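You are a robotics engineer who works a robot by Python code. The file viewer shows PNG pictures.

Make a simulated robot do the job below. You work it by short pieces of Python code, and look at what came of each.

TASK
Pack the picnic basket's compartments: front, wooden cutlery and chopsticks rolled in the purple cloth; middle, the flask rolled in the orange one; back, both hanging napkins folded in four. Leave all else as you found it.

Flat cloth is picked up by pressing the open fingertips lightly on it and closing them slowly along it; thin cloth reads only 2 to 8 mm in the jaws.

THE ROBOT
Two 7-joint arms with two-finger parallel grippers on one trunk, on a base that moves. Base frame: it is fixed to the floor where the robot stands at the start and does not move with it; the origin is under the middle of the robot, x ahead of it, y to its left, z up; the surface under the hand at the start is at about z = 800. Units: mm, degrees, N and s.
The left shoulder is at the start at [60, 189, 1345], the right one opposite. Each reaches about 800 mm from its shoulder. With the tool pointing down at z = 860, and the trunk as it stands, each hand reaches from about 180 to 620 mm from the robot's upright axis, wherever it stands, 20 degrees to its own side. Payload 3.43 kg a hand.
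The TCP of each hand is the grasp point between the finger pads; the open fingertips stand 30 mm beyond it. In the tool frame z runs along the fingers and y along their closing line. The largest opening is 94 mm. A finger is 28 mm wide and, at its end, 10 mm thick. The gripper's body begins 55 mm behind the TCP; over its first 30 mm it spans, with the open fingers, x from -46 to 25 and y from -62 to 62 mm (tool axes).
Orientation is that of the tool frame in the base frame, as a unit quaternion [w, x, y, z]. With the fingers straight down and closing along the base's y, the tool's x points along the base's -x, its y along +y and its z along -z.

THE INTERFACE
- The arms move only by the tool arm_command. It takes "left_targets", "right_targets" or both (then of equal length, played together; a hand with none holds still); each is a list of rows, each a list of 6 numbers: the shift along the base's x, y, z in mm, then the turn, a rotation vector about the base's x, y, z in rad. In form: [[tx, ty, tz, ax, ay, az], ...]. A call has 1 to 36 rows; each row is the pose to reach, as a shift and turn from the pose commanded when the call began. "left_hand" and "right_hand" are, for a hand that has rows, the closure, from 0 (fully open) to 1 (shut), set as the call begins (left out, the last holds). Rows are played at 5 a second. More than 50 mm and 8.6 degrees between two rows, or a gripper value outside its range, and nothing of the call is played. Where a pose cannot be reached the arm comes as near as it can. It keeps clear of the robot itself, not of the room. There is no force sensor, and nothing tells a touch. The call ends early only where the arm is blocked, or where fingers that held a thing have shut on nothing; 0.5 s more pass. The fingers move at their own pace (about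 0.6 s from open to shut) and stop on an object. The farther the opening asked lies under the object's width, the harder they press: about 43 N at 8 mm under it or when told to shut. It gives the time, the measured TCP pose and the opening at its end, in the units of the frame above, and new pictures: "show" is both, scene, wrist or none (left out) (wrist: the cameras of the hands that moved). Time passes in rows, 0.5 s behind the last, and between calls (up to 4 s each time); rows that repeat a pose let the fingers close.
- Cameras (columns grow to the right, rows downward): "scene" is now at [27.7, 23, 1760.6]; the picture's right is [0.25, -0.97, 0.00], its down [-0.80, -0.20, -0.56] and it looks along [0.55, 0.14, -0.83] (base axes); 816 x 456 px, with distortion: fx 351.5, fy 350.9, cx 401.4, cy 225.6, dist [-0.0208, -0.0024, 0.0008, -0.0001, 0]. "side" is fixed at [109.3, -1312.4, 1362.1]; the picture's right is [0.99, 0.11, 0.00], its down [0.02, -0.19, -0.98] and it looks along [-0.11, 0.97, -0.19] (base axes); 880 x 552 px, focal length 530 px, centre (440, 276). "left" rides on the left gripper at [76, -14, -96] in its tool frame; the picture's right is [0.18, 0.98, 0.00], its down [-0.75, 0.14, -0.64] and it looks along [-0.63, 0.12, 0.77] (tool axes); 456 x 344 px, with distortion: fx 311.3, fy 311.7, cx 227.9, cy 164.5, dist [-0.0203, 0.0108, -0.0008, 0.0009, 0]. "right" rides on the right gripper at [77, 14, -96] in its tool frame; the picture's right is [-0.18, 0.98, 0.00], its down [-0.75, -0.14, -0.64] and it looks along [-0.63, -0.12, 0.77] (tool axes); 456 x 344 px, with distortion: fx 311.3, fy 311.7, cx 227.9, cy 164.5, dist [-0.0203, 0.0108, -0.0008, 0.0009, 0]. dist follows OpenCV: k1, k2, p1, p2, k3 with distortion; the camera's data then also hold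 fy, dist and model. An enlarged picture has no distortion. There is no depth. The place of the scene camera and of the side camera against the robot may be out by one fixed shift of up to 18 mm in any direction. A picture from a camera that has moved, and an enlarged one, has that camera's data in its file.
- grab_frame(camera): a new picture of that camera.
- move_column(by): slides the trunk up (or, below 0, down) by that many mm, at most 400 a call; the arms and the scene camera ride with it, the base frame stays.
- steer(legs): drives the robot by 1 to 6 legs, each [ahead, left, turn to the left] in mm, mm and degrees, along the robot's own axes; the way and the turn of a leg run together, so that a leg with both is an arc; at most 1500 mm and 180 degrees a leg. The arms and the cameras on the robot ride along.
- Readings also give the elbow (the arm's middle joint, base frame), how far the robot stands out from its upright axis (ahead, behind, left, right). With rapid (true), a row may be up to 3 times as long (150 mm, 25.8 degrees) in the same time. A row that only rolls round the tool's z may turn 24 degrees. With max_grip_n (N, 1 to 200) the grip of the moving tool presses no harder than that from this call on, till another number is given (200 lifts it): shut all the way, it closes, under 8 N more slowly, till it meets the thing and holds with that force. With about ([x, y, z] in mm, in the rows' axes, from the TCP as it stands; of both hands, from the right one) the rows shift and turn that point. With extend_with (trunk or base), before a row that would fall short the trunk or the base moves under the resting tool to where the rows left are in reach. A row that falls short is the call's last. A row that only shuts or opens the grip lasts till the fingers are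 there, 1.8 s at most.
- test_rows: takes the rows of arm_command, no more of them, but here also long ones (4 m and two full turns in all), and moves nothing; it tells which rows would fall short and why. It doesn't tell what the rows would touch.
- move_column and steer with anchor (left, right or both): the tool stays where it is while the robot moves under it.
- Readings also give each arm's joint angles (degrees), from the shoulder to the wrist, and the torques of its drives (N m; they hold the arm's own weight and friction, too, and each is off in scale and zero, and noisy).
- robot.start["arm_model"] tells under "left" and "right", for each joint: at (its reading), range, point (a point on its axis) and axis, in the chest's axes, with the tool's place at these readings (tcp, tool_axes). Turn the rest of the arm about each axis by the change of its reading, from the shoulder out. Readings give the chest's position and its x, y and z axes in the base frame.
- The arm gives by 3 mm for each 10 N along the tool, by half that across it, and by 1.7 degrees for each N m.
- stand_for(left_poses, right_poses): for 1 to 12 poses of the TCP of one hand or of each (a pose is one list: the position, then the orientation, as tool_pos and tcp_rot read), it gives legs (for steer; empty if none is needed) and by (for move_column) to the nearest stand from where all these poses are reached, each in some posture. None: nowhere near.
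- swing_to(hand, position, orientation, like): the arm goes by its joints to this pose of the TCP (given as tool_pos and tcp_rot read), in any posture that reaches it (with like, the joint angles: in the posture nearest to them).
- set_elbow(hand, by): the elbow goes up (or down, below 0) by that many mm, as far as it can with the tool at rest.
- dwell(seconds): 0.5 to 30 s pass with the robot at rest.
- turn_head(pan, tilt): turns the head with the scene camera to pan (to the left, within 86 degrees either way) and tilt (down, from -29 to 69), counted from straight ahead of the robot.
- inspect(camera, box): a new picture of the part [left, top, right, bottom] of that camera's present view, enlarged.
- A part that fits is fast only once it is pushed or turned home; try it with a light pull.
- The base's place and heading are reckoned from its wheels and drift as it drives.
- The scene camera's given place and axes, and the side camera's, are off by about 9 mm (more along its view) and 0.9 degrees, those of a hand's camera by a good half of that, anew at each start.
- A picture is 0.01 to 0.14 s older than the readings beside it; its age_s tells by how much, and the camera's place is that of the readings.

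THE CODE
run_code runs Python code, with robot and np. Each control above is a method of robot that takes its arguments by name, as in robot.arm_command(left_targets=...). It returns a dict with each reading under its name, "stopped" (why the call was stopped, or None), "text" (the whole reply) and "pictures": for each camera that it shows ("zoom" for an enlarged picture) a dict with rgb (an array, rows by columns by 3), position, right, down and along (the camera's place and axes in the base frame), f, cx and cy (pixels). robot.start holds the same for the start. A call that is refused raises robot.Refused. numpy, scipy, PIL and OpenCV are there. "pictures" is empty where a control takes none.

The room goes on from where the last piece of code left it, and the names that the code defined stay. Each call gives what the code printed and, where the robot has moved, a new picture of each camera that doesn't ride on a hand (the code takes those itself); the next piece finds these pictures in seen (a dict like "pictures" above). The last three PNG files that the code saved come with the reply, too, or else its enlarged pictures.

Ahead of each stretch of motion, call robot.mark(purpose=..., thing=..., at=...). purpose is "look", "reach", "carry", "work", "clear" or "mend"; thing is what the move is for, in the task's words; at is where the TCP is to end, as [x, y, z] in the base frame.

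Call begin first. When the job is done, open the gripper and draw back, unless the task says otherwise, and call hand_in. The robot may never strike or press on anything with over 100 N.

Request:
begin()

```text
The code runs in /workdir/runs/start0.
clock: 0.0
left_tool_pos: [370.9, 300.5, 1317.2]
left_tcp_rot: [-0.003, -0.001, 1.0, -0.003]
left_width: 93.9
left_joint angles: [19.8, 13.5, -6.7, 118.9, 0.3, 54.7, -19.8]
left_joint torques: [-0.34, -6.73, -5.01, -4.27, 0.05, 0.0, -0.07]
left_elbow: [144.9, 219.0, 1652.9]
right_tool_pos: [346.1, -54.3, 1310.0]
right_tcp_rot: [0.003, -0.002, 1.0, 0.002]
right_width: 93.9
right_joint angles: [-25.1, 5.2, 5.3, 117.0, 0.1, 52.1, 24.9]
right_joint torques: [-0.26, -7.81, -7.03, -4.8, 0.0, 0.05, -0.01]
right_elbow: [130.2, -156.0, 1652.9]
trunk travel left (down, up): [-917.0, 73.0]
robot x, y, heading: [0.2, -0.0, -0.1]
stands out: [420.0, 230.0, 360.0, 280.0]
chest position: [1.4, 0.9, 1344.2]
chest axes: [[1.0, 0.0, -0.0009], [0.0, 1.0, -0.0006], [0.0009, 0.0006, 1.0]]
head pan, tilt: [14.3, 55.7]
at 0 s; pictures: scene, side
```

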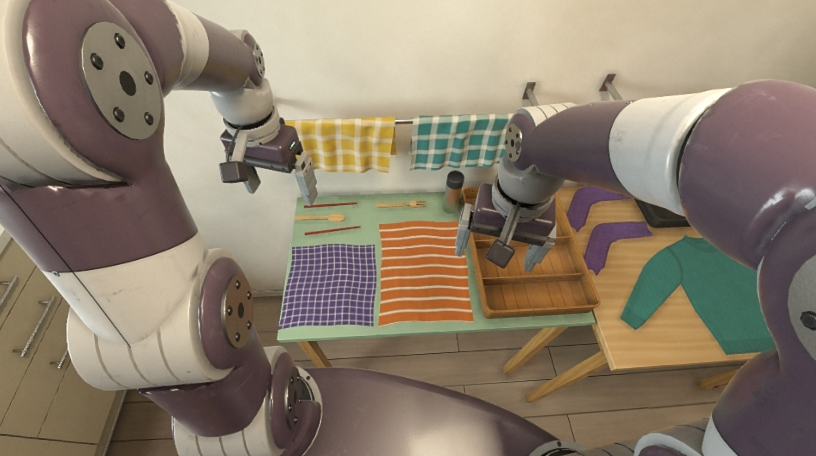

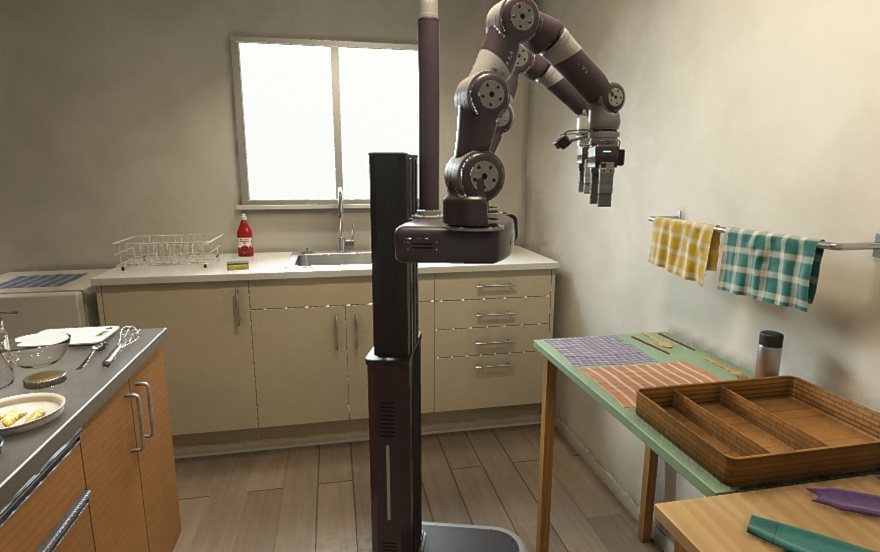

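```python
import numpy as np, cv2, json
from PIL import Image
print(robot.start.keys())
print(robot.start['arm_model'])
for k,v in robot.start['pictures'].items():
    print(k,{a:(b if a!='rgb' else b.shape) for a,b in v.items()})
r=robot.inspect(camera='scene',box=[270,180,490,345]); Image.fromarray(r['pictures']['zoom']['rgb']).save('a.png')
print({a:(b if a!='rgb' else b.shape) for a,b in r['pictures']['zoom'].items()})
r=robot.inspect(camera='scene',box=[420,160,640,330]); Image.fromarray(r['pictures']['zoom']['rgb']).save('b.png')
r=robot.inspect(camera='side',box=[520,190,880,500]); Image.fromarray(r['pictures']['zoom']['rgb']).save('c.png')
```

```text
dict_keys(['stopped', 'text', 'clock', 'left_tool_pos', 'left_tcp_rot', 'left_width', 'left_joint angles', 'left_joint torques', 'left_elbow', 'right_tool_pos', 'right_tcp_rot', 'right_width', 'right_joint angles', 'right_joint torques', 'right_elbow', 'trunk travel left (down, up)', 'robot x, y, heading', 'stands out', 'chest position', 'chest axes', 'head pan, tilt', 'pictures', 'arm_model'])
{'left': {'at': [19.83, 13.49, -6.73, 118.9, 0.26, 54.72, -19.84], 'range': [[-129.0, 129.0], [-18.0, 155.0], [-26.0, 95.0], [2.0, 147.0], [-164.0, 164.0], [-115.0, 55.0], [-172.0, 172.0]], 'point': [[58.8, 188.1, -99.4], [58.7, 188.0, 0.6], [93.4, 200.5, 155.0], [143.3, 218.4, 308.6], [228.4, 249.2, 286.4], [369.1, 299.9, 179.4], [368.9, 299.6, 109.4]], 'axis': [[-0.0009, -0.0006, 1.0], [-0.3392, 0.9407, 0.0002], [-0.3392, 0.9407, 0.0002], [-0.3392, 0.9407, 0.0002], [-0.7649, -0.276, 0.582], [-0.3417, 0.9398, -0.0035], [0.0039, 0.0052, 1.0]], 'slides': [False, False, False, False, False, False, False], 'tcp': [368.3, 298.9, -25.6], 'tool_axes': [[-1.0, -0.0024, 0.0039], [-0.0024, 1.0, -0.0052], [-0.0039, -0.0052, -1.0]]}, 'right':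 {'at': [-25.14, 5.19, 5.31, 116.97, 0.08, 52.09, 24.85], 'range': [[-129.0, 129.0], [-18.0, 155.0], [-26.0, 95.0], [2.0, 147.0], [-164.0, 164.0], [-115.0, 55.0], [-172.0, 172.0]], 'point': [[58.8, -189.6, -99.7], [58.7, -189.6, 0.3], [71.6, -183.6, 158.5], [128.5, -156.9, 308.3], [209.8, -118.8, 283.3], [342.1, -56.7, 171.6], [342.6, -56.3, 101.6]], 'axis': [[0.0009, 0.0006, -1.0], [-0.4249, 0.9053, 0.0001], [-0.4249, 0.9053, 0.0001], [-0.4249, 0.9053, 0.0001], [0.7191, 0.3376, -0.6075], [-0.424, 0.9056, 0.0013], [0.0075, 0.0049, -1.0]], 'slides': [False, False, False, False, False, False, False], 'tcp': [343.6, -55.7, -33.4], 'tool_axes': [[-1.0, -0.0041, -0.0075], [-0.0042, 1.0, 0.0049], [0.0075, 0.0049, -1.0]]}}
scene {'position': array([  27.7,   23. , 1760.6]), 'right': array([ 2.476e-01, -9.689e-01,  3.000e-04]), 'down': array([-0.8005, -0.2047, -0.5633]), 'along': array([ 0.5458,  0.1392, -0.8262]), 'f': 351.5, 'cx': 401.4, 'cy': 225.6, 'fy': 350.9, 'dist': array([-0.0208, -0.0024,  0.0008, -0.0001,  0.    ]), 'model': 'radial', 'age_s': 0.098, 'rgb': (456, 816, 3)}
right {'position': array([ 269.5,  -40.6, 1406.1]), 'right': array([0.1796, 0.9838, 0.0037]), 'down': array([ 0.7504, -0.1394,  0.6461]), 'along': array([ 0.6361, -0.1132, -0.7633]), 'f': 311.3, 'cx': 227.9, 'cy': 164.5, 'fy': 311.7, 'dist': array([-0.0203,  0.0108, -0.0008,  0.0009,  0.    ]), 'model': 'radial', 'age_s': 0.116, 'rgb': (344, 456, 3)}
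left {'position': array([ 293.9,  286.4, 1414.3]), 'right': array([-0.1868,  0.9823, -0.0063]), 'down': array([0.7567, 0.148 , 0.6368]), 'along': array([ 0.6265,  0.1142, -0.771 ]), 'f': 311.3, 'cx': 227.9, 'cy': 164.5, 'fy': 311.7, 'dist': array([-0.0203,  0.0108, -0.0008,  0.0009,  0.    ]), 'model': 'radial', 'age_s': 0.105, 'rgb': (344, 456, 3)}
side {'position': array([  109.3, -1312.4,  1362.1]), 'right': array([0.9937, 0.1124, 0.    ]), 'down': array([ 0.0217, -0.192 , -0.9812]), 'along': array([-0.1103,  0.9749, -0.1932]), 'f': 530.4, 'cx': 440.0, 'cy': 276.0, 'age_s': 0.126, 'rgb': (552, 880, 3)}
{'position': array([  27.7,   23. , 1760.6]), 'right': array([ 2.476e-01, -9.689e-01,  3.000e-04]), 'down': array([-0.8005, -0.2047, -0.5633]), 'along': array([ 0.5458,  0.1392, -0.8262]), 'f': 958.3, 'cx': 466.7, 'cy': 125.0, 'age_s': 0.098, 'rgb': (453, 816, 3)}
at 0 s; pictures: a.png, b.png, c.png
```

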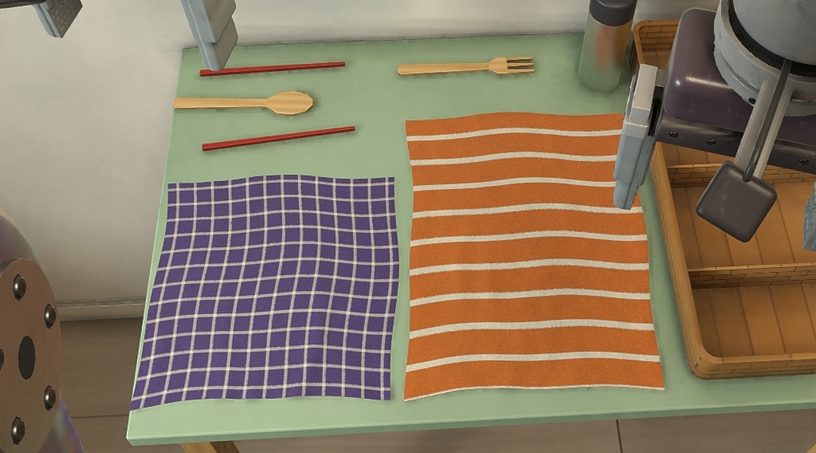

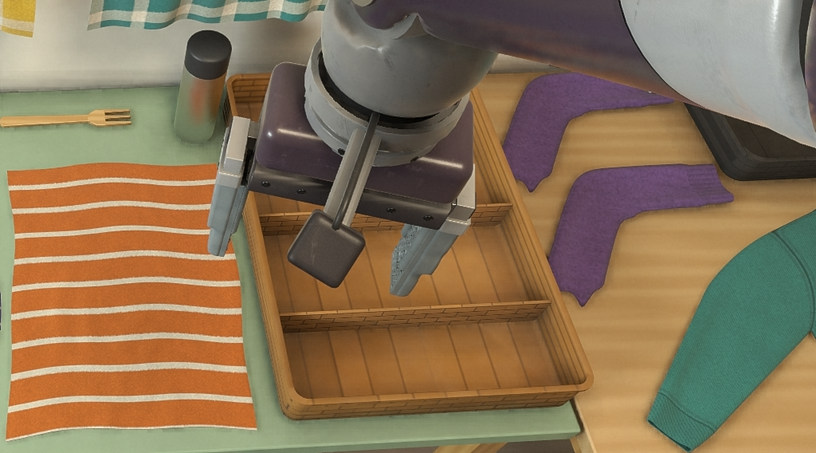

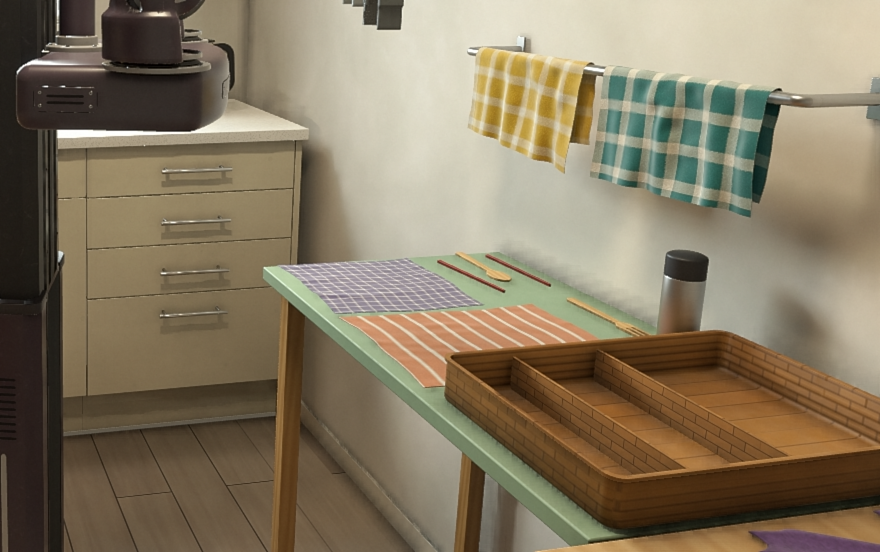

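```python
def ray(c,u,v):
    f=c['f']; fy=c.get('fy',f)
    x=(u-c['cx'])/f; y=(v-c['cy'])/fy
    if 'dist' in c and c['dist'] is not None:
        K=np.array([[f,0,c['cx']],[0,fy,c['cy']],[0,0,1.]])
        x,y=cv2.undistortPoints(np.array([[[u,v]]],float),K,np.array(c['dist'],float))[0,0]
    d=np.array(c['along'])+x*np.array(c['right'])+y*np.array(c['down'])
    return np.array(c['position'],float),d/np.linalg.norm(d)
def onz(c,u,v,z):
    o,d=ray(c,u,v); return o+d*(z-o[2])/d[2]
def tri(*obs):
    A=np.zeros((3,3));b=np.zeros(3);R=[]
    for c,u,v in obs:
        o,d=ray(c,u,v);M=np.eye(3)-np.outer(d,d);A+=M;b+=M@o;R.append((o,M))
    p=np.linalg.solve(A,b)
    return p,[round(float(np.linalg.norm(M@(p-o))),1) for o,M in R]
def proj(c,p):
    q=np.array(p,float)-np.array(c['position']);z=q@np.array(c['along'])
    x=q@np.array(c['right'])/z;y=q@np.array(c['down'])/z
    if 'dist' in c:
        k1,k2,p1,p2,k3=c['dist'];r2=x*x+y*y;k=1+k1*r2+k2*r2*r2
        x,y=x*k+2*p1*x*y+p2*(r2+2*x*x),y*k+p1*(r2+2*y*y)+2*p2*x*y
    return np.array([c['cx']+c['f']*x,c['cy']+c.get('fy',c['f'])*y])
def zoom(cam,box,name=None):
    z=robot.inspect(camera=cam,box=box)['pictures']['zoom']
    if name: Image.fromarray(z['rgb']).save(name)
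    return z
def grab(cam,name=None,scale=1):
    z=robot.grab_frame(camera=cam)['pictures'][cam]
    if name: save(z,name,scale)
    return z
def save(z,name,scale=1):
    im=z['rgb']
    if scale!=1: im=cv2.resize(im,None,fx=scale,fy=scale,interpolation=cv2.INTER_CUBIC)
    Image.fromarray(im).save(name)
np.set_printoptions(precision=1,suppress=True)
S0=robot.start['pictures']
save(S0['left'],'a.png',2);save(S0['right'],'b.png',2)
zs=zoom('scene',[270,100,530,200],'c.png')
```

```text
at 0 s; pictures: a.png, b.png, c.png
```

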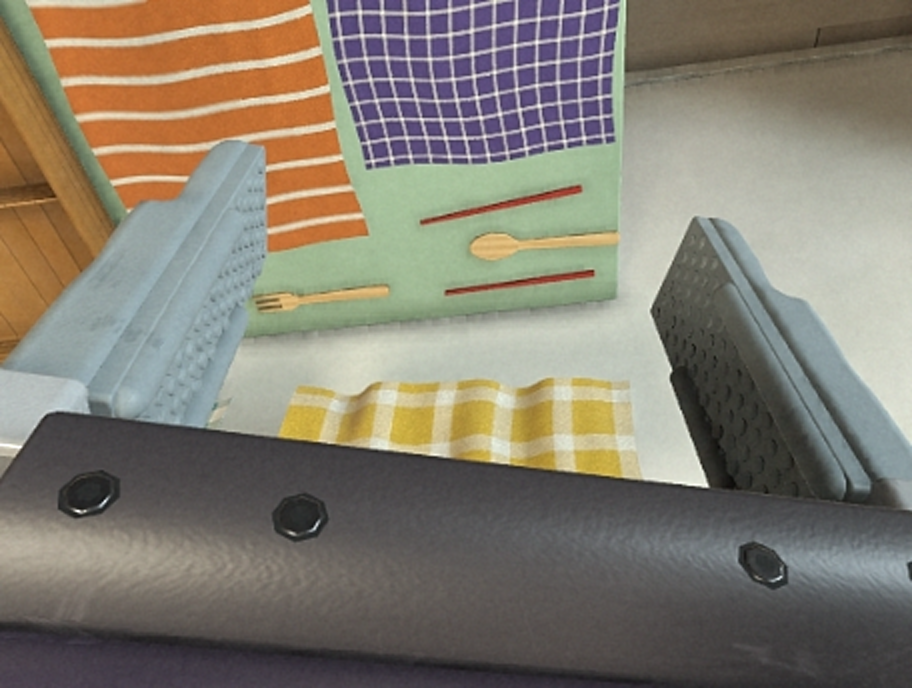

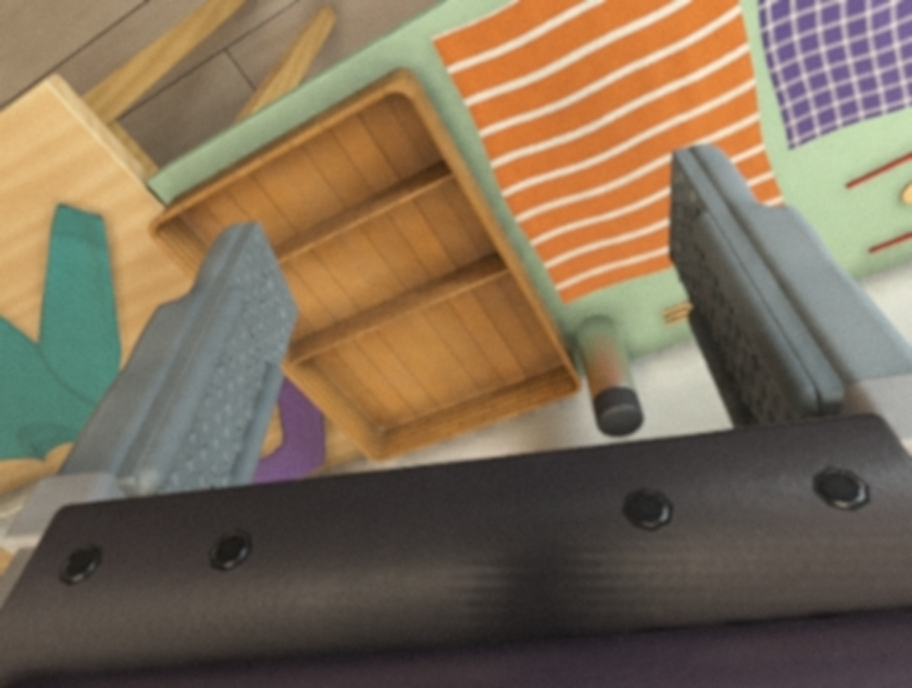

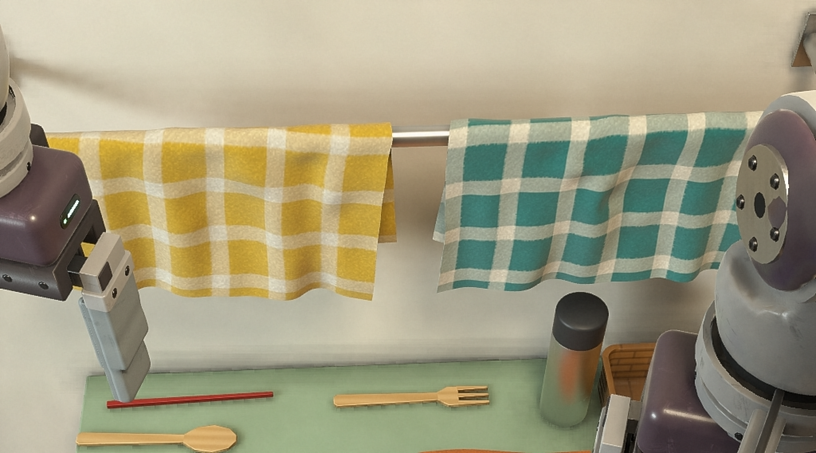

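```python
zA=zoom('scene',[270,180,490,345])
zB=zoom('scene',[420,160,640,330])
zC=zoom('side',[520,190,880,500])
L=S0['left'];R=S0['right']
def h(c,u,v): return (c,u/2-0.25,v/2-0.25)
pts={
'pur far right':[(zA,394,177),h(L,367,168),h(R,790,148),(zC,482,305)],
'pur far left':[(zA,168,183),h(L,614,143),(zC,409,259)],
'pur near left':[(zA,130,410),(zC,281,266)],
'pur near right':[(zA,390,400),(zC,335,313)],
'or far left':[(zA,406,121),h(L,368,235),(zC,530,304)],
'or near left':[(zA,404,400),(zC,342,318)],
'or near right':[(zA,664,389),h(R,433,39),(zC,424,387)],
'or far right':[h(R,563,302),(zB,223,163)],
'chop1 L':[(zA,203,148),h(L,581,188),(zC,437,261)],
'chop1 R':[(zA,355,128),h(L,421,222),h(R,847,185),(zC,505,292)],
'chop2 L':[(zA,200,73),h(L,594,273),(zC,486,255)],
'chop2 R':[(zA,345,64),h(L,445,293),h(R,870,250),(zC,551,285)],
'spoon L':[(zA,174,103),h(L,618,239),(zC,456,253)],
'spoon R':[(zA,314,102),h(L,470,247),(zC,511,279)],
'fork L':[(zA,398,69),h(L,389,291),(zC,567,299)],
'table far left':[(zA,184,47),h(L,616,297),(zC,499,252)],
'table near left':[(zA,127,437),(zC,263,267)],
'basket near left':[(zB,281,404),h(R,404,72),(zC,446,355)],
'basket near right':[(zB,590,386),h(R,153,228),(zC,606,483)],
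'basket far left':[(zB,229,76),h(R,580,388),(zC,724,331)],
'flask top':[(zB,208,47),h(R,620,417),(zC,687,254)],
}
for k,o in pts.items():
    p,e=tri(*o);print(k,p,e,'| scene z800',[onz(*x,800) [:2] for x in o])
```

```text
pur far right [581.4 245.8 809.7] [15.0, 7.3, 9.3, 1.7] | scene z800 [array([569.9, 249. ]), array([594.1, 243.5]), array([597.1, 250.9]), array([587.8, 272.8])]
pur far left [507.3 493.  807.6] [14.6, 10.2, 5.0] | scene z800 [array([496.8, 501.8]), array([518.6, 489.8]), array([518.8, 523.9])]
pur near left [252.  426.3 805.4] [11.8, 11.8] | scene z800 [array([241.1, 427.7]), array([265.7, 450.7])]
pur near right [322.1 175.2 809.2] [8.7, 8.7] | scene z800 [array([315.8, 176.6]), array([335. , 206.3])]
or far left [657.1 255.  810.5] [12.1, 10.1, 2.0] | scene z800 [array([649.7, 257.9]), array([675.4, 252.6]), array([670.3, 287. ])]
or near left [329.2 162.1 805.4] [11.1, 11.1] | scene z800 [array([319.3, 162.9]), array([343.4, 184.3])]
or near right [411.1 -89.3 807.5] [16.8, 14.5, 2.9] | scene z800 [array([396. , -91.2]), array([428. , -89.1]), array([418.1, -67.1])]
or far right [624.3  -2.5 953.8] [6.7, 6.7] | scene z800 [array([755. ,   6.6]), array([729.3,  -3.5])]
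chop1 L [557.4 472.2 812.9] [12.1, 10.4, 1.8] | scene z800 [array([552.1, 481.6]), array([573.4, 472.3]), array([570.4, 516.8])]
chop1 R [634.7 310.5 811.3] [14.9, 5.6, 8.5, 0.9] | scene z800 [array([624.5, 314.8]), array([647.3, 309.4]), array([651.7, 318.3]), array([646.7, 345.2])]
chop2 L [659.2 520.  813.4] [11.5, 8.6, 3.0] | scene z800 [array([655.8, 530. ]), array([676.2, 521.8]), array([676.6, 568.2])]
chop2 R [723.7 352.8 812.9] [15.1, 5.1, 8.1, 1.9] | scene z800 [array([714.8, 357.6]), array([739. , 353.1]), array([743.8, 363. ]), array([740.6, 393.5])]
spoon L [608.5 532.1 812.8] [11.3, 10.9, 0.5] | scene z800 [array([604.7, 542.5]), array([626.2, 533.5]), array([620.8, 575.3])]
spoon R [655.6 370.  812.8] [13.1, 5.2, 8.1] | scene z800 [array([648.9, 375.8]), array([668.9, 369.9]), array([679.5, 420.1])]
fork L [728.3 286.9 811.5] [10.6, 9.9, 0.8] | scene z800 [array([723.8, 290.1]), array([749.1, 285.5]), array([742., 320.])]
table far left [694.3 559.4 808. ] [9.6, 5.9, 4.1] | scene z800 [array([689.8, 566.7]), array([704.9, 559.8]), array([708.4, 592.1])]
table near left [222.  416.7 806.3] [7.6, 7.6] | scene z800 [array([215.5, 418.8]), array([231.1, 440.6])]
basket near left [ 424.2 -109.7  861. ] [18.5, 9.7, 9.2] | scene z800 [array([ 430.2, -113.1]), array([ 451.9, -122. ]), array([474.8,  48.3])]
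basket near right [ 518.8 -403.7  858.8] [15.9, 17.7, 2.7] | scene z800 [array([ 534. , -436.9]), array([ 565.6, -439.1]), array([ 563.8, -296.6])]
basket far left [829.4  11.4 867. ] [10.4, 7.1, 3.6] | scene z800 [array([874.6,  10.9]), array([910.5,  19.2]), array([933.1, 194.5])]
flask top [781.7  41.8 964.5] [11.0, 4.3, 6.8] | scene z800 [array([919.7,  47.2]), array([981.6,  73.3]), array([1077.4,  620.2])]
at 0 s; pictures: 006_zoom.png, 007_zoom.png, 008_zoom.png
```

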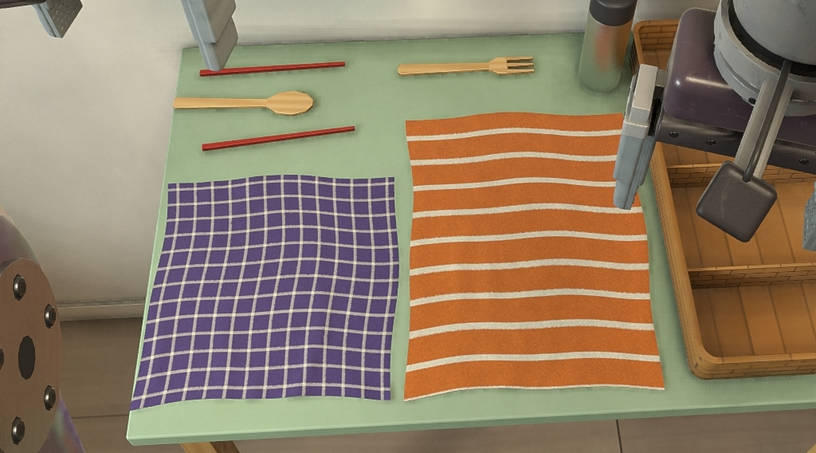

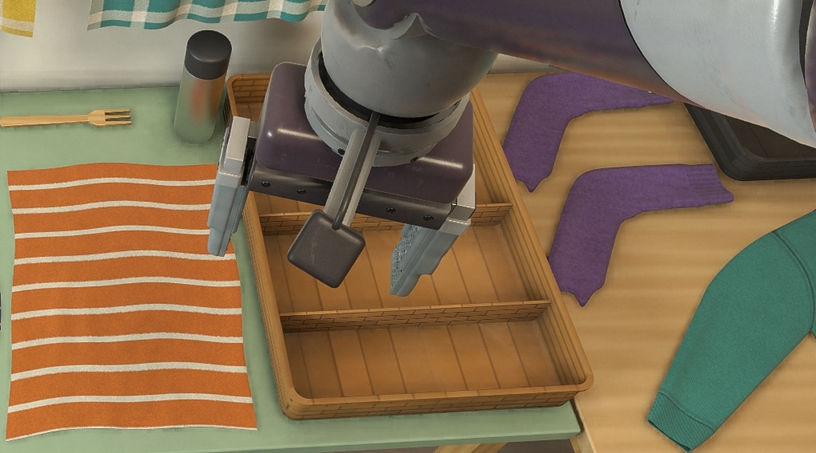

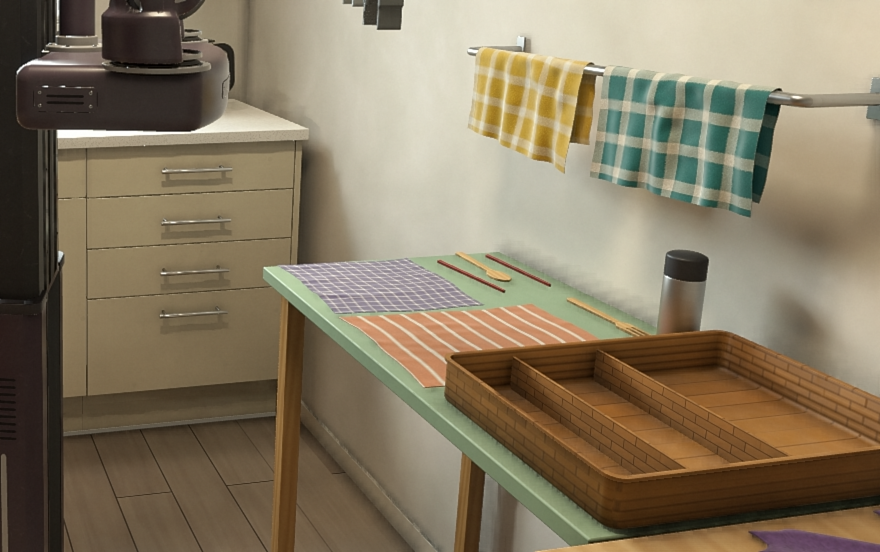

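```python
z1=zoom('scene',[290,185,430,245],'a.png')
z2=zoom('side',[635,200,835,320],'b.png')
z3=zoom('left',[110,70,330,170],'c.png')
```

```text
at 0 s; pictures: a.png, b.png, c.png
```

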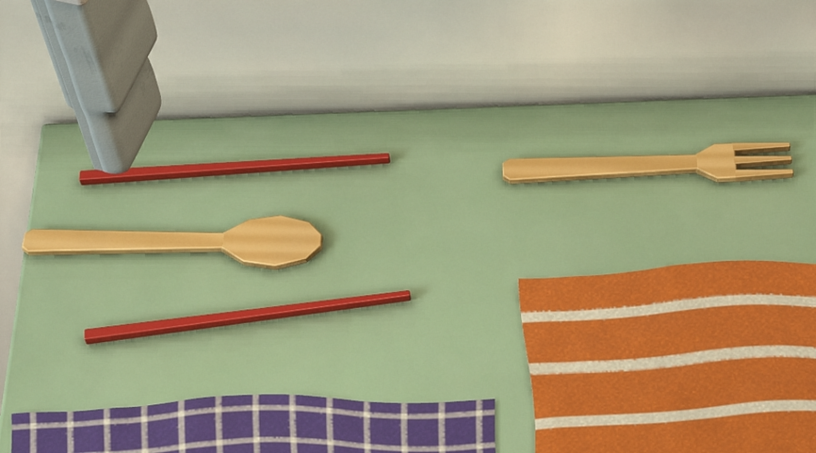

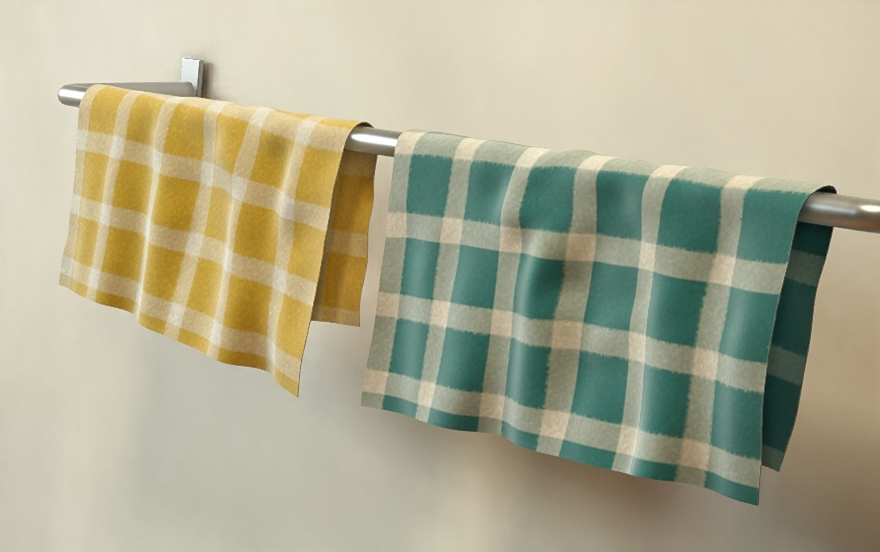

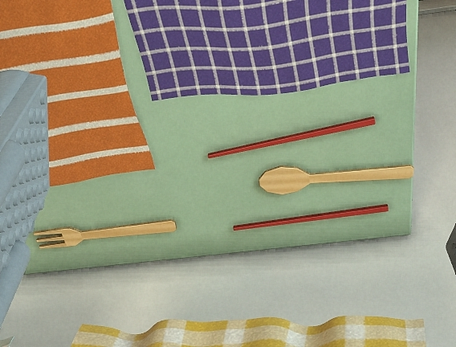

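```python
z4=zoom('side',[620,320,770,400],'a.png')
z5=zoom('side',[525,320,720,425],'b.png')
z6=zoom('side',[695,340,880,490],'c.png')
```

```text
at 0 s; pictures: a.png, b.png, c.png
```

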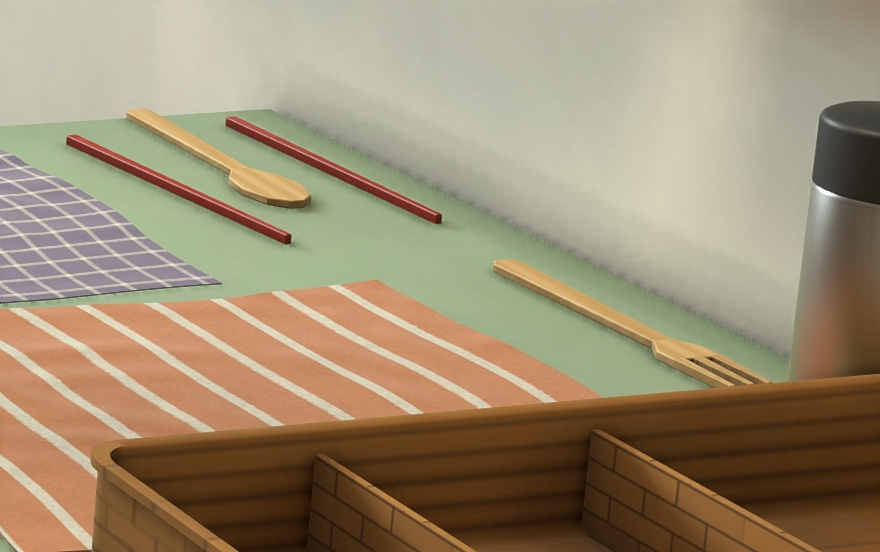

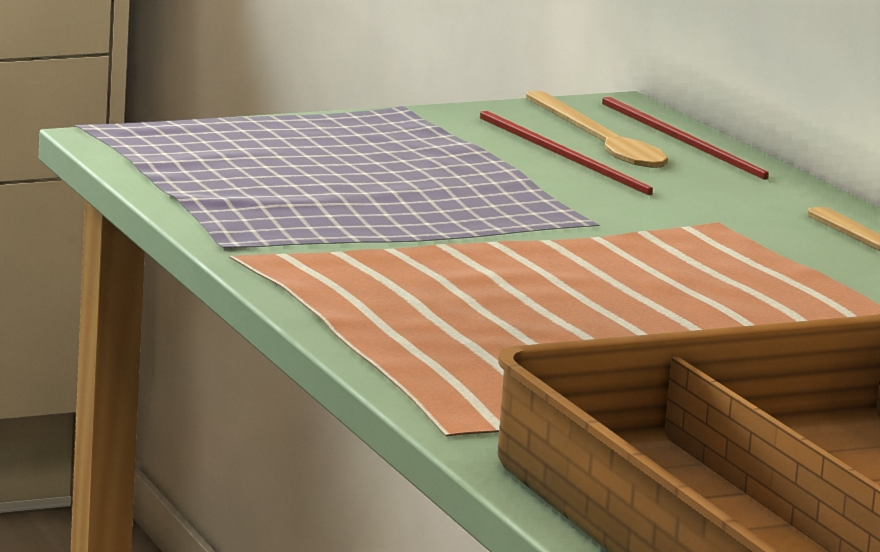

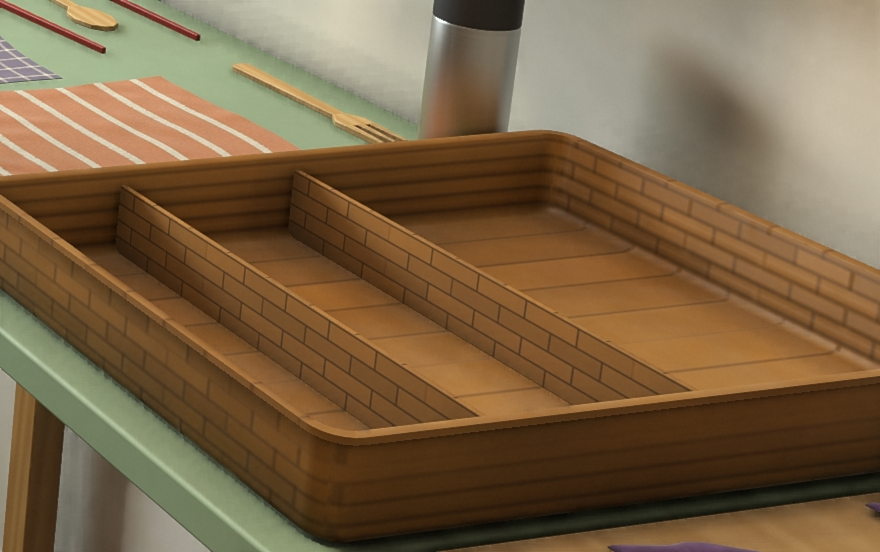

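```python
z7=zoom('right',[60,10,330,235],'a.png')
z8=zoom('scene',[270,230,480,347],'b.png')
z9=zoom('right',[270,0,456,170],'c.png')
```

```text
at 0 s; pictures: a.png, b.png, c.png
```

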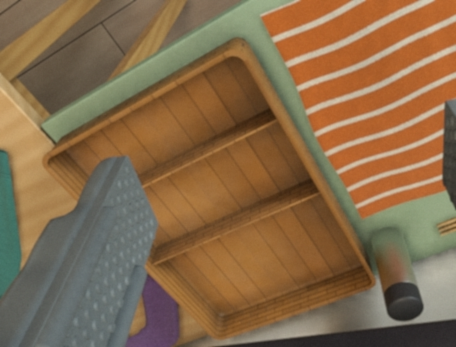

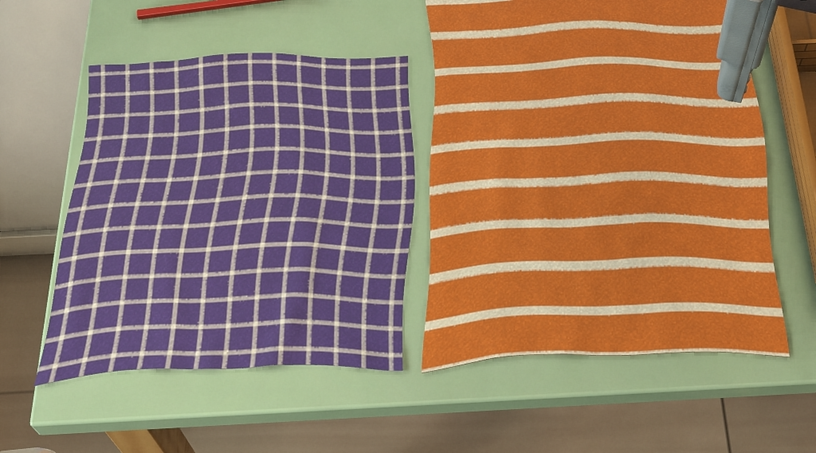

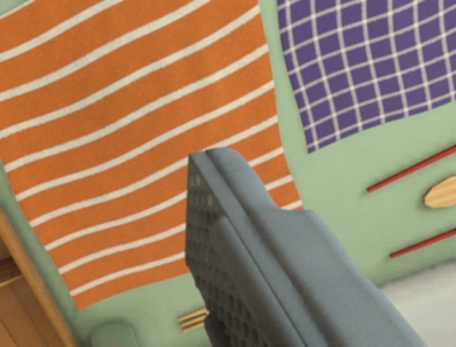

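```python
from scipy.optimize import least_squares
from scipy.spatial.transform import Rotation as Rot
CORR={k:np.zeros(6) for k in ['scene','side','left','right']}
def tag(c,n): c['cam']=n; return c
for c in [zA,zB,zs,z1,z8,S0['scene']]: tag(c,'scene')
for c in [zC,z2,z4,z5,z6,S0['side']]: tag(c,'side')
for c in [L,z3]: tag(c,'left')
for c in [R,z7,z9]: tag(c,'right')
def fix(c,corr=None):
    x=(corr or CORR)[c['cam']]
    M=np.array([c['right'],c['down'],c['along']],float).T
    u_,_,vt=np.linalg.svd(M);M=u_@vt
    M2=M@Rot.from_rotvec(np.radians(x[3:])).as_matrix()
    d={k:v for k,v in c.items()}
    d['position']=np.array(c['position'])+M@x[:3];d['right'],d['down'],d['along']=M2.T
    return d
OBS={
'pfr':([(z1,495,399),(z3,152,101),(z9,310,153),(z4,222,284)],2),
'pfl':([(z1,12,413),(z3,409,72),(z5,406,106)],2),
'pnl':([(z8,35,386),(z5,75,126)],2),
'pnr':([(z8,402,370),(z5,222,247)],2),
'ofl':([(z1,519,279),(z3,155,168),(z4,379,280)],2),
'onl':([(z8,422,372),(z5,230,257)],2),
'onr':([(z8,790,356),(z7,260,15),(z5,446,434)],2),
'c1L':([(z1,85,334),(z3,374,120),(z4,71,136)],None),
'c1R':([(z1,410,293),(z3,208,155),(z9,367,190),(z4,288,236)],None),
'c2L':([(z1,80,175),(z3,387,208),(z4,230,118)],None),
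'c2R':([(z1,389,156),(z3,234,228),(z9,390,256),(z4,438,215)],None),
'spL':([(z1,23,240),(z3,414,172),(z4,135,110)],None),
'spR':([(z1,322,238),(z3,258,181),(z4,298,201)],None),
'fkL':([(z1,502,168),(z3,176,226),(z4,500,261)],None),
'fkR':([(z1,791,158),(z3,35,241),(z9,180,323)],None),
'tfl':([(z1,43,125),(z3,410,234),(z4,272,109)],0),
'tnl':([(z8,31,426),(z5,39,130)],0),
'd1L':([(zB,279,315),(z7,276,118),(z6,124,186)],None),
'd2L':([(z7,316,188),(z6,298,171),(zB,259,217)],None),
'yfr':([(zs,373,300),(z2,299,397),(z3,78,325)],None),
'yfl':([(z2,59,284),(z3,423,320)],None),
'ybr':([(zs,397,241),(z2,360,326)],None),
'tfl2':([(zs,439,292),(z2,361,405)],None),
'flasktop':([(zs,581,312),(z7,405,306),(zC,687,255)],None),
}
cams=['scene','side','left','right']
sig={'scene':[6,6,10,.6,.6,.6],'side':[6,6,10,.6,.6,.6],'left':[3.5,3.5,5,.4,.4,.4],'right':[3.5,3.5,5,.4,.4,.4]}
def bundle(OBS,zt0=800,zsig=5):
    names=list(OBS)
    P0=np.array([tri(*[(fix(c),u,v) for c,u,v in OBS[n][0]])[0] for n in names])
    def res(x):
        corr={k:x[6*i:6*i+6] for i,k in enumerate(cams)};zt=x[24];P=x[25:].reshape(-1,3);r=[]
        cache={}
        for n,p in zip(names,P):
            for c,u,v in OBS[n][0]:
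                if id(c) not in cache: cache[id(c)]=fix(c,corr)
                r+=list((proj(cache[id(c)],p)-[u,v])/1.5)
            if OBS[n][1] is not None: r.append((p[2]-zt-OBS[n][1])/1.0)
        for k in cams: r+=list(corr[k]/np.array(sig[k]))
        r.append((zt-zt0)/zsig)
        return np.array(r)
    s=least_squares(res,np.r_[np.concatenate([CORR[k] for k in cams]),zt0,P0.ravel()],loss='soft_l1',f_scale=2)
    corr={k:s.x[6*i:6*i+6] for i,k in enumerate(cams)}
    return corr,s.x[24],dict(zip(names,s.x[25:].reshape(-1,3)))
corr,zt,P=bundle(OBS)
CORR=corr
print(zt); 
for k in corr: print(k,np.round(corr[k],2).tolist())
d=P['tfl']-P['tnl'];print(np.degrees(np.arctan2(d[1],d[0])))
TH=np.arctan2(d[1],d[0])
def T(p): 
    p=np.array(p,float);c,s=np.cos(TH),np.sin(TH);return np.r_[c*p[0]+s*p[1],-s*p[0]+c*p[1],p[2:]]
def B(p):
    p=np.array(p,float);c,s=np.cos(TH),np.sin(TH);return np.r_[c*p[0]-s*p[1],s*p[0]+c*p[1],p[2:]]
for n,p in P.items(): print(n,p,T(p),[np.round(proj(fix(c),p)-[u,v],1).tolist() for c,u,v in OBS[n][0]])
```

```text
801.781066145747
scene [4.24, -5.85, 17.49, 0.57, 0.2, -0.36]
side [2.72, 5.5, -3.79, -0.06, 0.08, -0.07]
left [1.61, 0.17, -1.78, 0.12, -0.1, 0.56]
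right [-0.6, -2.09, -4.67, 0.08, -0.3, -0.25]
17.898538737091478
pfr [590.7 244.9 803.3] [637.4  51.5 803.3] [[-0.7, -0.9], [-0.2, -1.1], [-2.0, -0.5], [0.1, -0.9]]
pfl [515.9 493.2 803.8] [642.5 310.8 803.8] [[0.8, -1.0], [0.7, 0.5], [-2.2, 0.8]]
pnl [262.3 418.4 803.5] [378.2 317.5 803.5] [[0.3, -0.5], [-0.6, -0.5]]
pnr [337.6 171.9 804.2] [374.1  59.8 804.2] [[-0.4, 0.5], [0.5, 0.5]]
ofl [669.8 254.6 804.2] [715.6  36.5 804.2] [[-0.4, -0.7], [-0.7, 0.2], [-0.5, 1.0]]
onl [340.4 157.6 803.6] [372.4  45.3 803.6] [[0.1, 0.1], [0.1, -0.3]]
onr [418.4 -93.8 804. ] [ 369.3 -217.8  804. ] [[-0.1, -0.5], [-0.2, -2.4], [0.6, 0.2]]
c1L [569.9 473.6 808.1] [687.9 275.5 808.1] [[0.3, 0.6], [0.7, 0.5], [0.3, -0.2]]
c1R [641.9 309.7 807.7] [706.   97.4 807.7] [[-0.3, 0.5], [-0.5, 0.7], [0.1, -0.2], [0.3, -0.1]]
c2L [672.1 521.3 807.9] [799.8 289.5 807.9] [[0.1, 0.7], [0.5, 0.0], [0.6, -0.4]]
c2R [731.8 352.6 808.1] [804.7 110.6 808.1] [[-0.5, 0.1], [-1.1, 0.2], [0.1, -0.3], [0.2, 0.0]]
spL [621.4 534.6 806.9] [755.6 317.7 806.9] [[-0.3, 0.2], [-0.3, -0.6], [0.5, -0.2]]
spR [665.1 369.9 807.6] [746.6 147.6 807.6] [[0.1, 1.2], [0.4, 1.3], [0.3, -0.3]]
fkL [740.3 286.2 806.8] [792.4  44.8 806.8] [[-0.8, 1.2], [-0.4, -0.9], [1.3, -0.7]]
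fkR [792.1 124.1 806.6] [ 791.9 -125.4  806.6] [[-0.3, -0.1], [0.0, -1.0], [-0.4, 0.9]]
tfl [707.2 561.6 801.7] [845.6 317.1 801.7] [[0.4, -1.4], [-0.2, 0.2], [-1.3, 0.6]]
tnl [235.9 409.4 801.8] [350.3 317.1 801.8] [[-0.1, 0.1], [0.1, 0.1]]
d1L [530.4 -93.8 852.9] [ 475.8 -252.3  852.9] [[0.6, -0.1], [0.7, -0.6], [0.1, -0.0]]
d2L [649.3 -57.2 852.9] [ 600.3 -254.   852.9] [[1.8, 2.3], [-1.0, 0.7], [1.5, -0.3]]
yfr [ 687.8  219.3 1036. ] [ 721.9   -2.7 1036. ] [[1.2, -0.0], [-0.3, -0.1], [0.9, 0.1]]
yfl [ 606.4  482.5 1063.3] [ 725.4  272.7 1063.3] [[0.1, -0.1], [0.0, -0.1]]
ybr [ 715.   205.3 1085.4] [ 743.5  -24.4 1085.4] [[0.1, -0.3], [-0.2, 0.2]]
tfl2 [ 704.5  164.6 1043.4] [ 721.   -59.9 1043.4] [[-0.1, 0.4], [0.2, -0.2]]
flasktop [794.4  41.4 958.8] [ 768.7 -204.8  958.8] [[0.3, -0.3], [0.2, 1.1], [-1.1, 1.2]]
at 0 s; pictures: none, as the robot has not moved
```

```python
def Z(c,u,v,z): return T(onz(fix(c),u,v,z))
def onu(c,px,py,uu):
    o,d=ray(fix(c),px,py);o=T(o);d=T(d);return o+d*(uu-o[0])/d[0]
def onv(c,px,py,vv):
    o,d=ray(fix(c),px,py);o=T(o);d=T(d);return o+d*(vv-o[1])/d[1]
def TR(*o): 
    p,e=tri(*[(fix(c),u,v) for c,u,v in o]);return T(p),e
print('rail: yellow right top',TR((zs,391,124),(z2,363,122)),'teal left top',TR((zs,451,120),(z2,408,130)))
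print('rail centre at gap',TR((zs,420,138),(z2,376,142)))
print('teal back-left corner',TR((zs,433,240),(z2,385,345)))
for n,(a,b) in {'teal front right':(758,504),'teal back right':(779,471),'teal top right':(825,186),'teal mid front':(560,458)}.items(): print(n,onu(z2,a,b,722),onu(z2,a,b,745),onv(z2,a,b,-335))
print('yellow top left',onu(z2,95,85,737),'rail left end',onu(z2,62,95,737))
print('basket')
for n,(c,a,b) in {'near inner L':(zB,297,398),'near inner R':(zB,575,385),'near outer':(zB,430,397),'d1R':(zB,548,301),'d2R':(zB,511,205),'left inner':(zB,278,315),'left outer':(zB,269,315),'right outer':(zB,557,301),'far inner':(zB,255,79),'far outer':(zB,255,73)}.items(): print(n,Z(c,a,b,858))
for n,(c,a,b) in {'far-left':(z6,548,131),'near right':(z6,330,437),'far rim':(z6,880,270),'right rim':(z6,880,371)}.items(): print(n,Z(c,a,b,858),Z(c,a,b,862))
print('d1 foot',onv(z6,117,243,-252),'d2 foot',onv(z6,290,232,-254), 'outer foot',Z(z6,335,541,802))
print('flask',Z(zs,554,313,958),Z(zs,608,313,958),Z(zs,540,400,803),Z(zs,591,405,803),Z(zs,566,427,802))
zb=zoom('side',[340,440,560,552],'a.png');tag(zb,'side')
zf=zoom('side',[735,315,805,390],'b.png');tag(zf,'side')
zg=zoom('side',[535,90,645,215],'c.png');tag(zg,'side')
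```

```text
rail: yellow right top (array([ 734.5,  -19.8, 1214. ]), [0.1, 0.1]) teal left top (array([ 731.7,  -64.4, 1215.3]), [2.5, 2.5])
rail centre at gap (array([ 728. ,  -41.3, 1204.4]), [0.8, 0.8])
teal back-left corner (array([ 741.8,  -54. , 1081.5]), [3.7, 3.7])
teal front right [ 722.  -340.4 1054.1] [ 745.  -319.  1047.3] [ 727.8 -335.  1052.4]
teal back right [ 722.  -349.4 1073.4] [ 745.  -328.2 1067. ] [ 737.7 -335.  1069. ]
teal top right [ 722.  -352.4 1215.8] [ 745.  -331.3 1212.6] [ 740.9 -335.  1213.2]
teal mid front [ 722.  -214.8 1047.3] [ 745.  -190.6 1040.3] [ 607.8 -335.  1082. ]
yellow top left [ 737.   265.2 1213.2] rail left end [ 737.   305.8 1202.3]
basket
near inner L [ 380.9 -250.6  858. ]
near inner R [ 378.6 -537.   858. ]
near outer [ 374.3 -385.3  858. ]
d1R [ 473.7 -543.5  858. ]
d2R [ 597.2 -544.8  858. ]
left inner [ 473.4 -249.   858. ]
left outer [ 473.9 -239.4  858. ]
right outer [ 473.1 -553.2  858. ]
far inner [ 802.6 -282.6  858. ]
far outer [ 812.6 -284.4  858. ]
far-left [ 807.6 -237.2  858. ] [ 798.8 -245.6  862. ]
near right [ 379.  -548.7  858. ] [ 373.6 -554.6  862. ]
far rim [ 818.7 -453.9  858. ] [ 809.8 -460.6  862. ]
right rim [ 703.  -548.8  858. ] [ 695.  -554.7  862. ]
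d1 foot [ 474.7 -252.   813.9] d2 foot [ 600.1 -254.   811. ] outer foot [ 388.  -549.6  802. ]
flask [ 769.1 -178.1  958. ] [ 766.3 -230.8  958. ] [ 783.1 -182.2  803. ] [ 773.2 -237.1  803. ] [ 745.6 -205.8  802. ]
at 0 s; pictures: a.png, b.png, c.png
```

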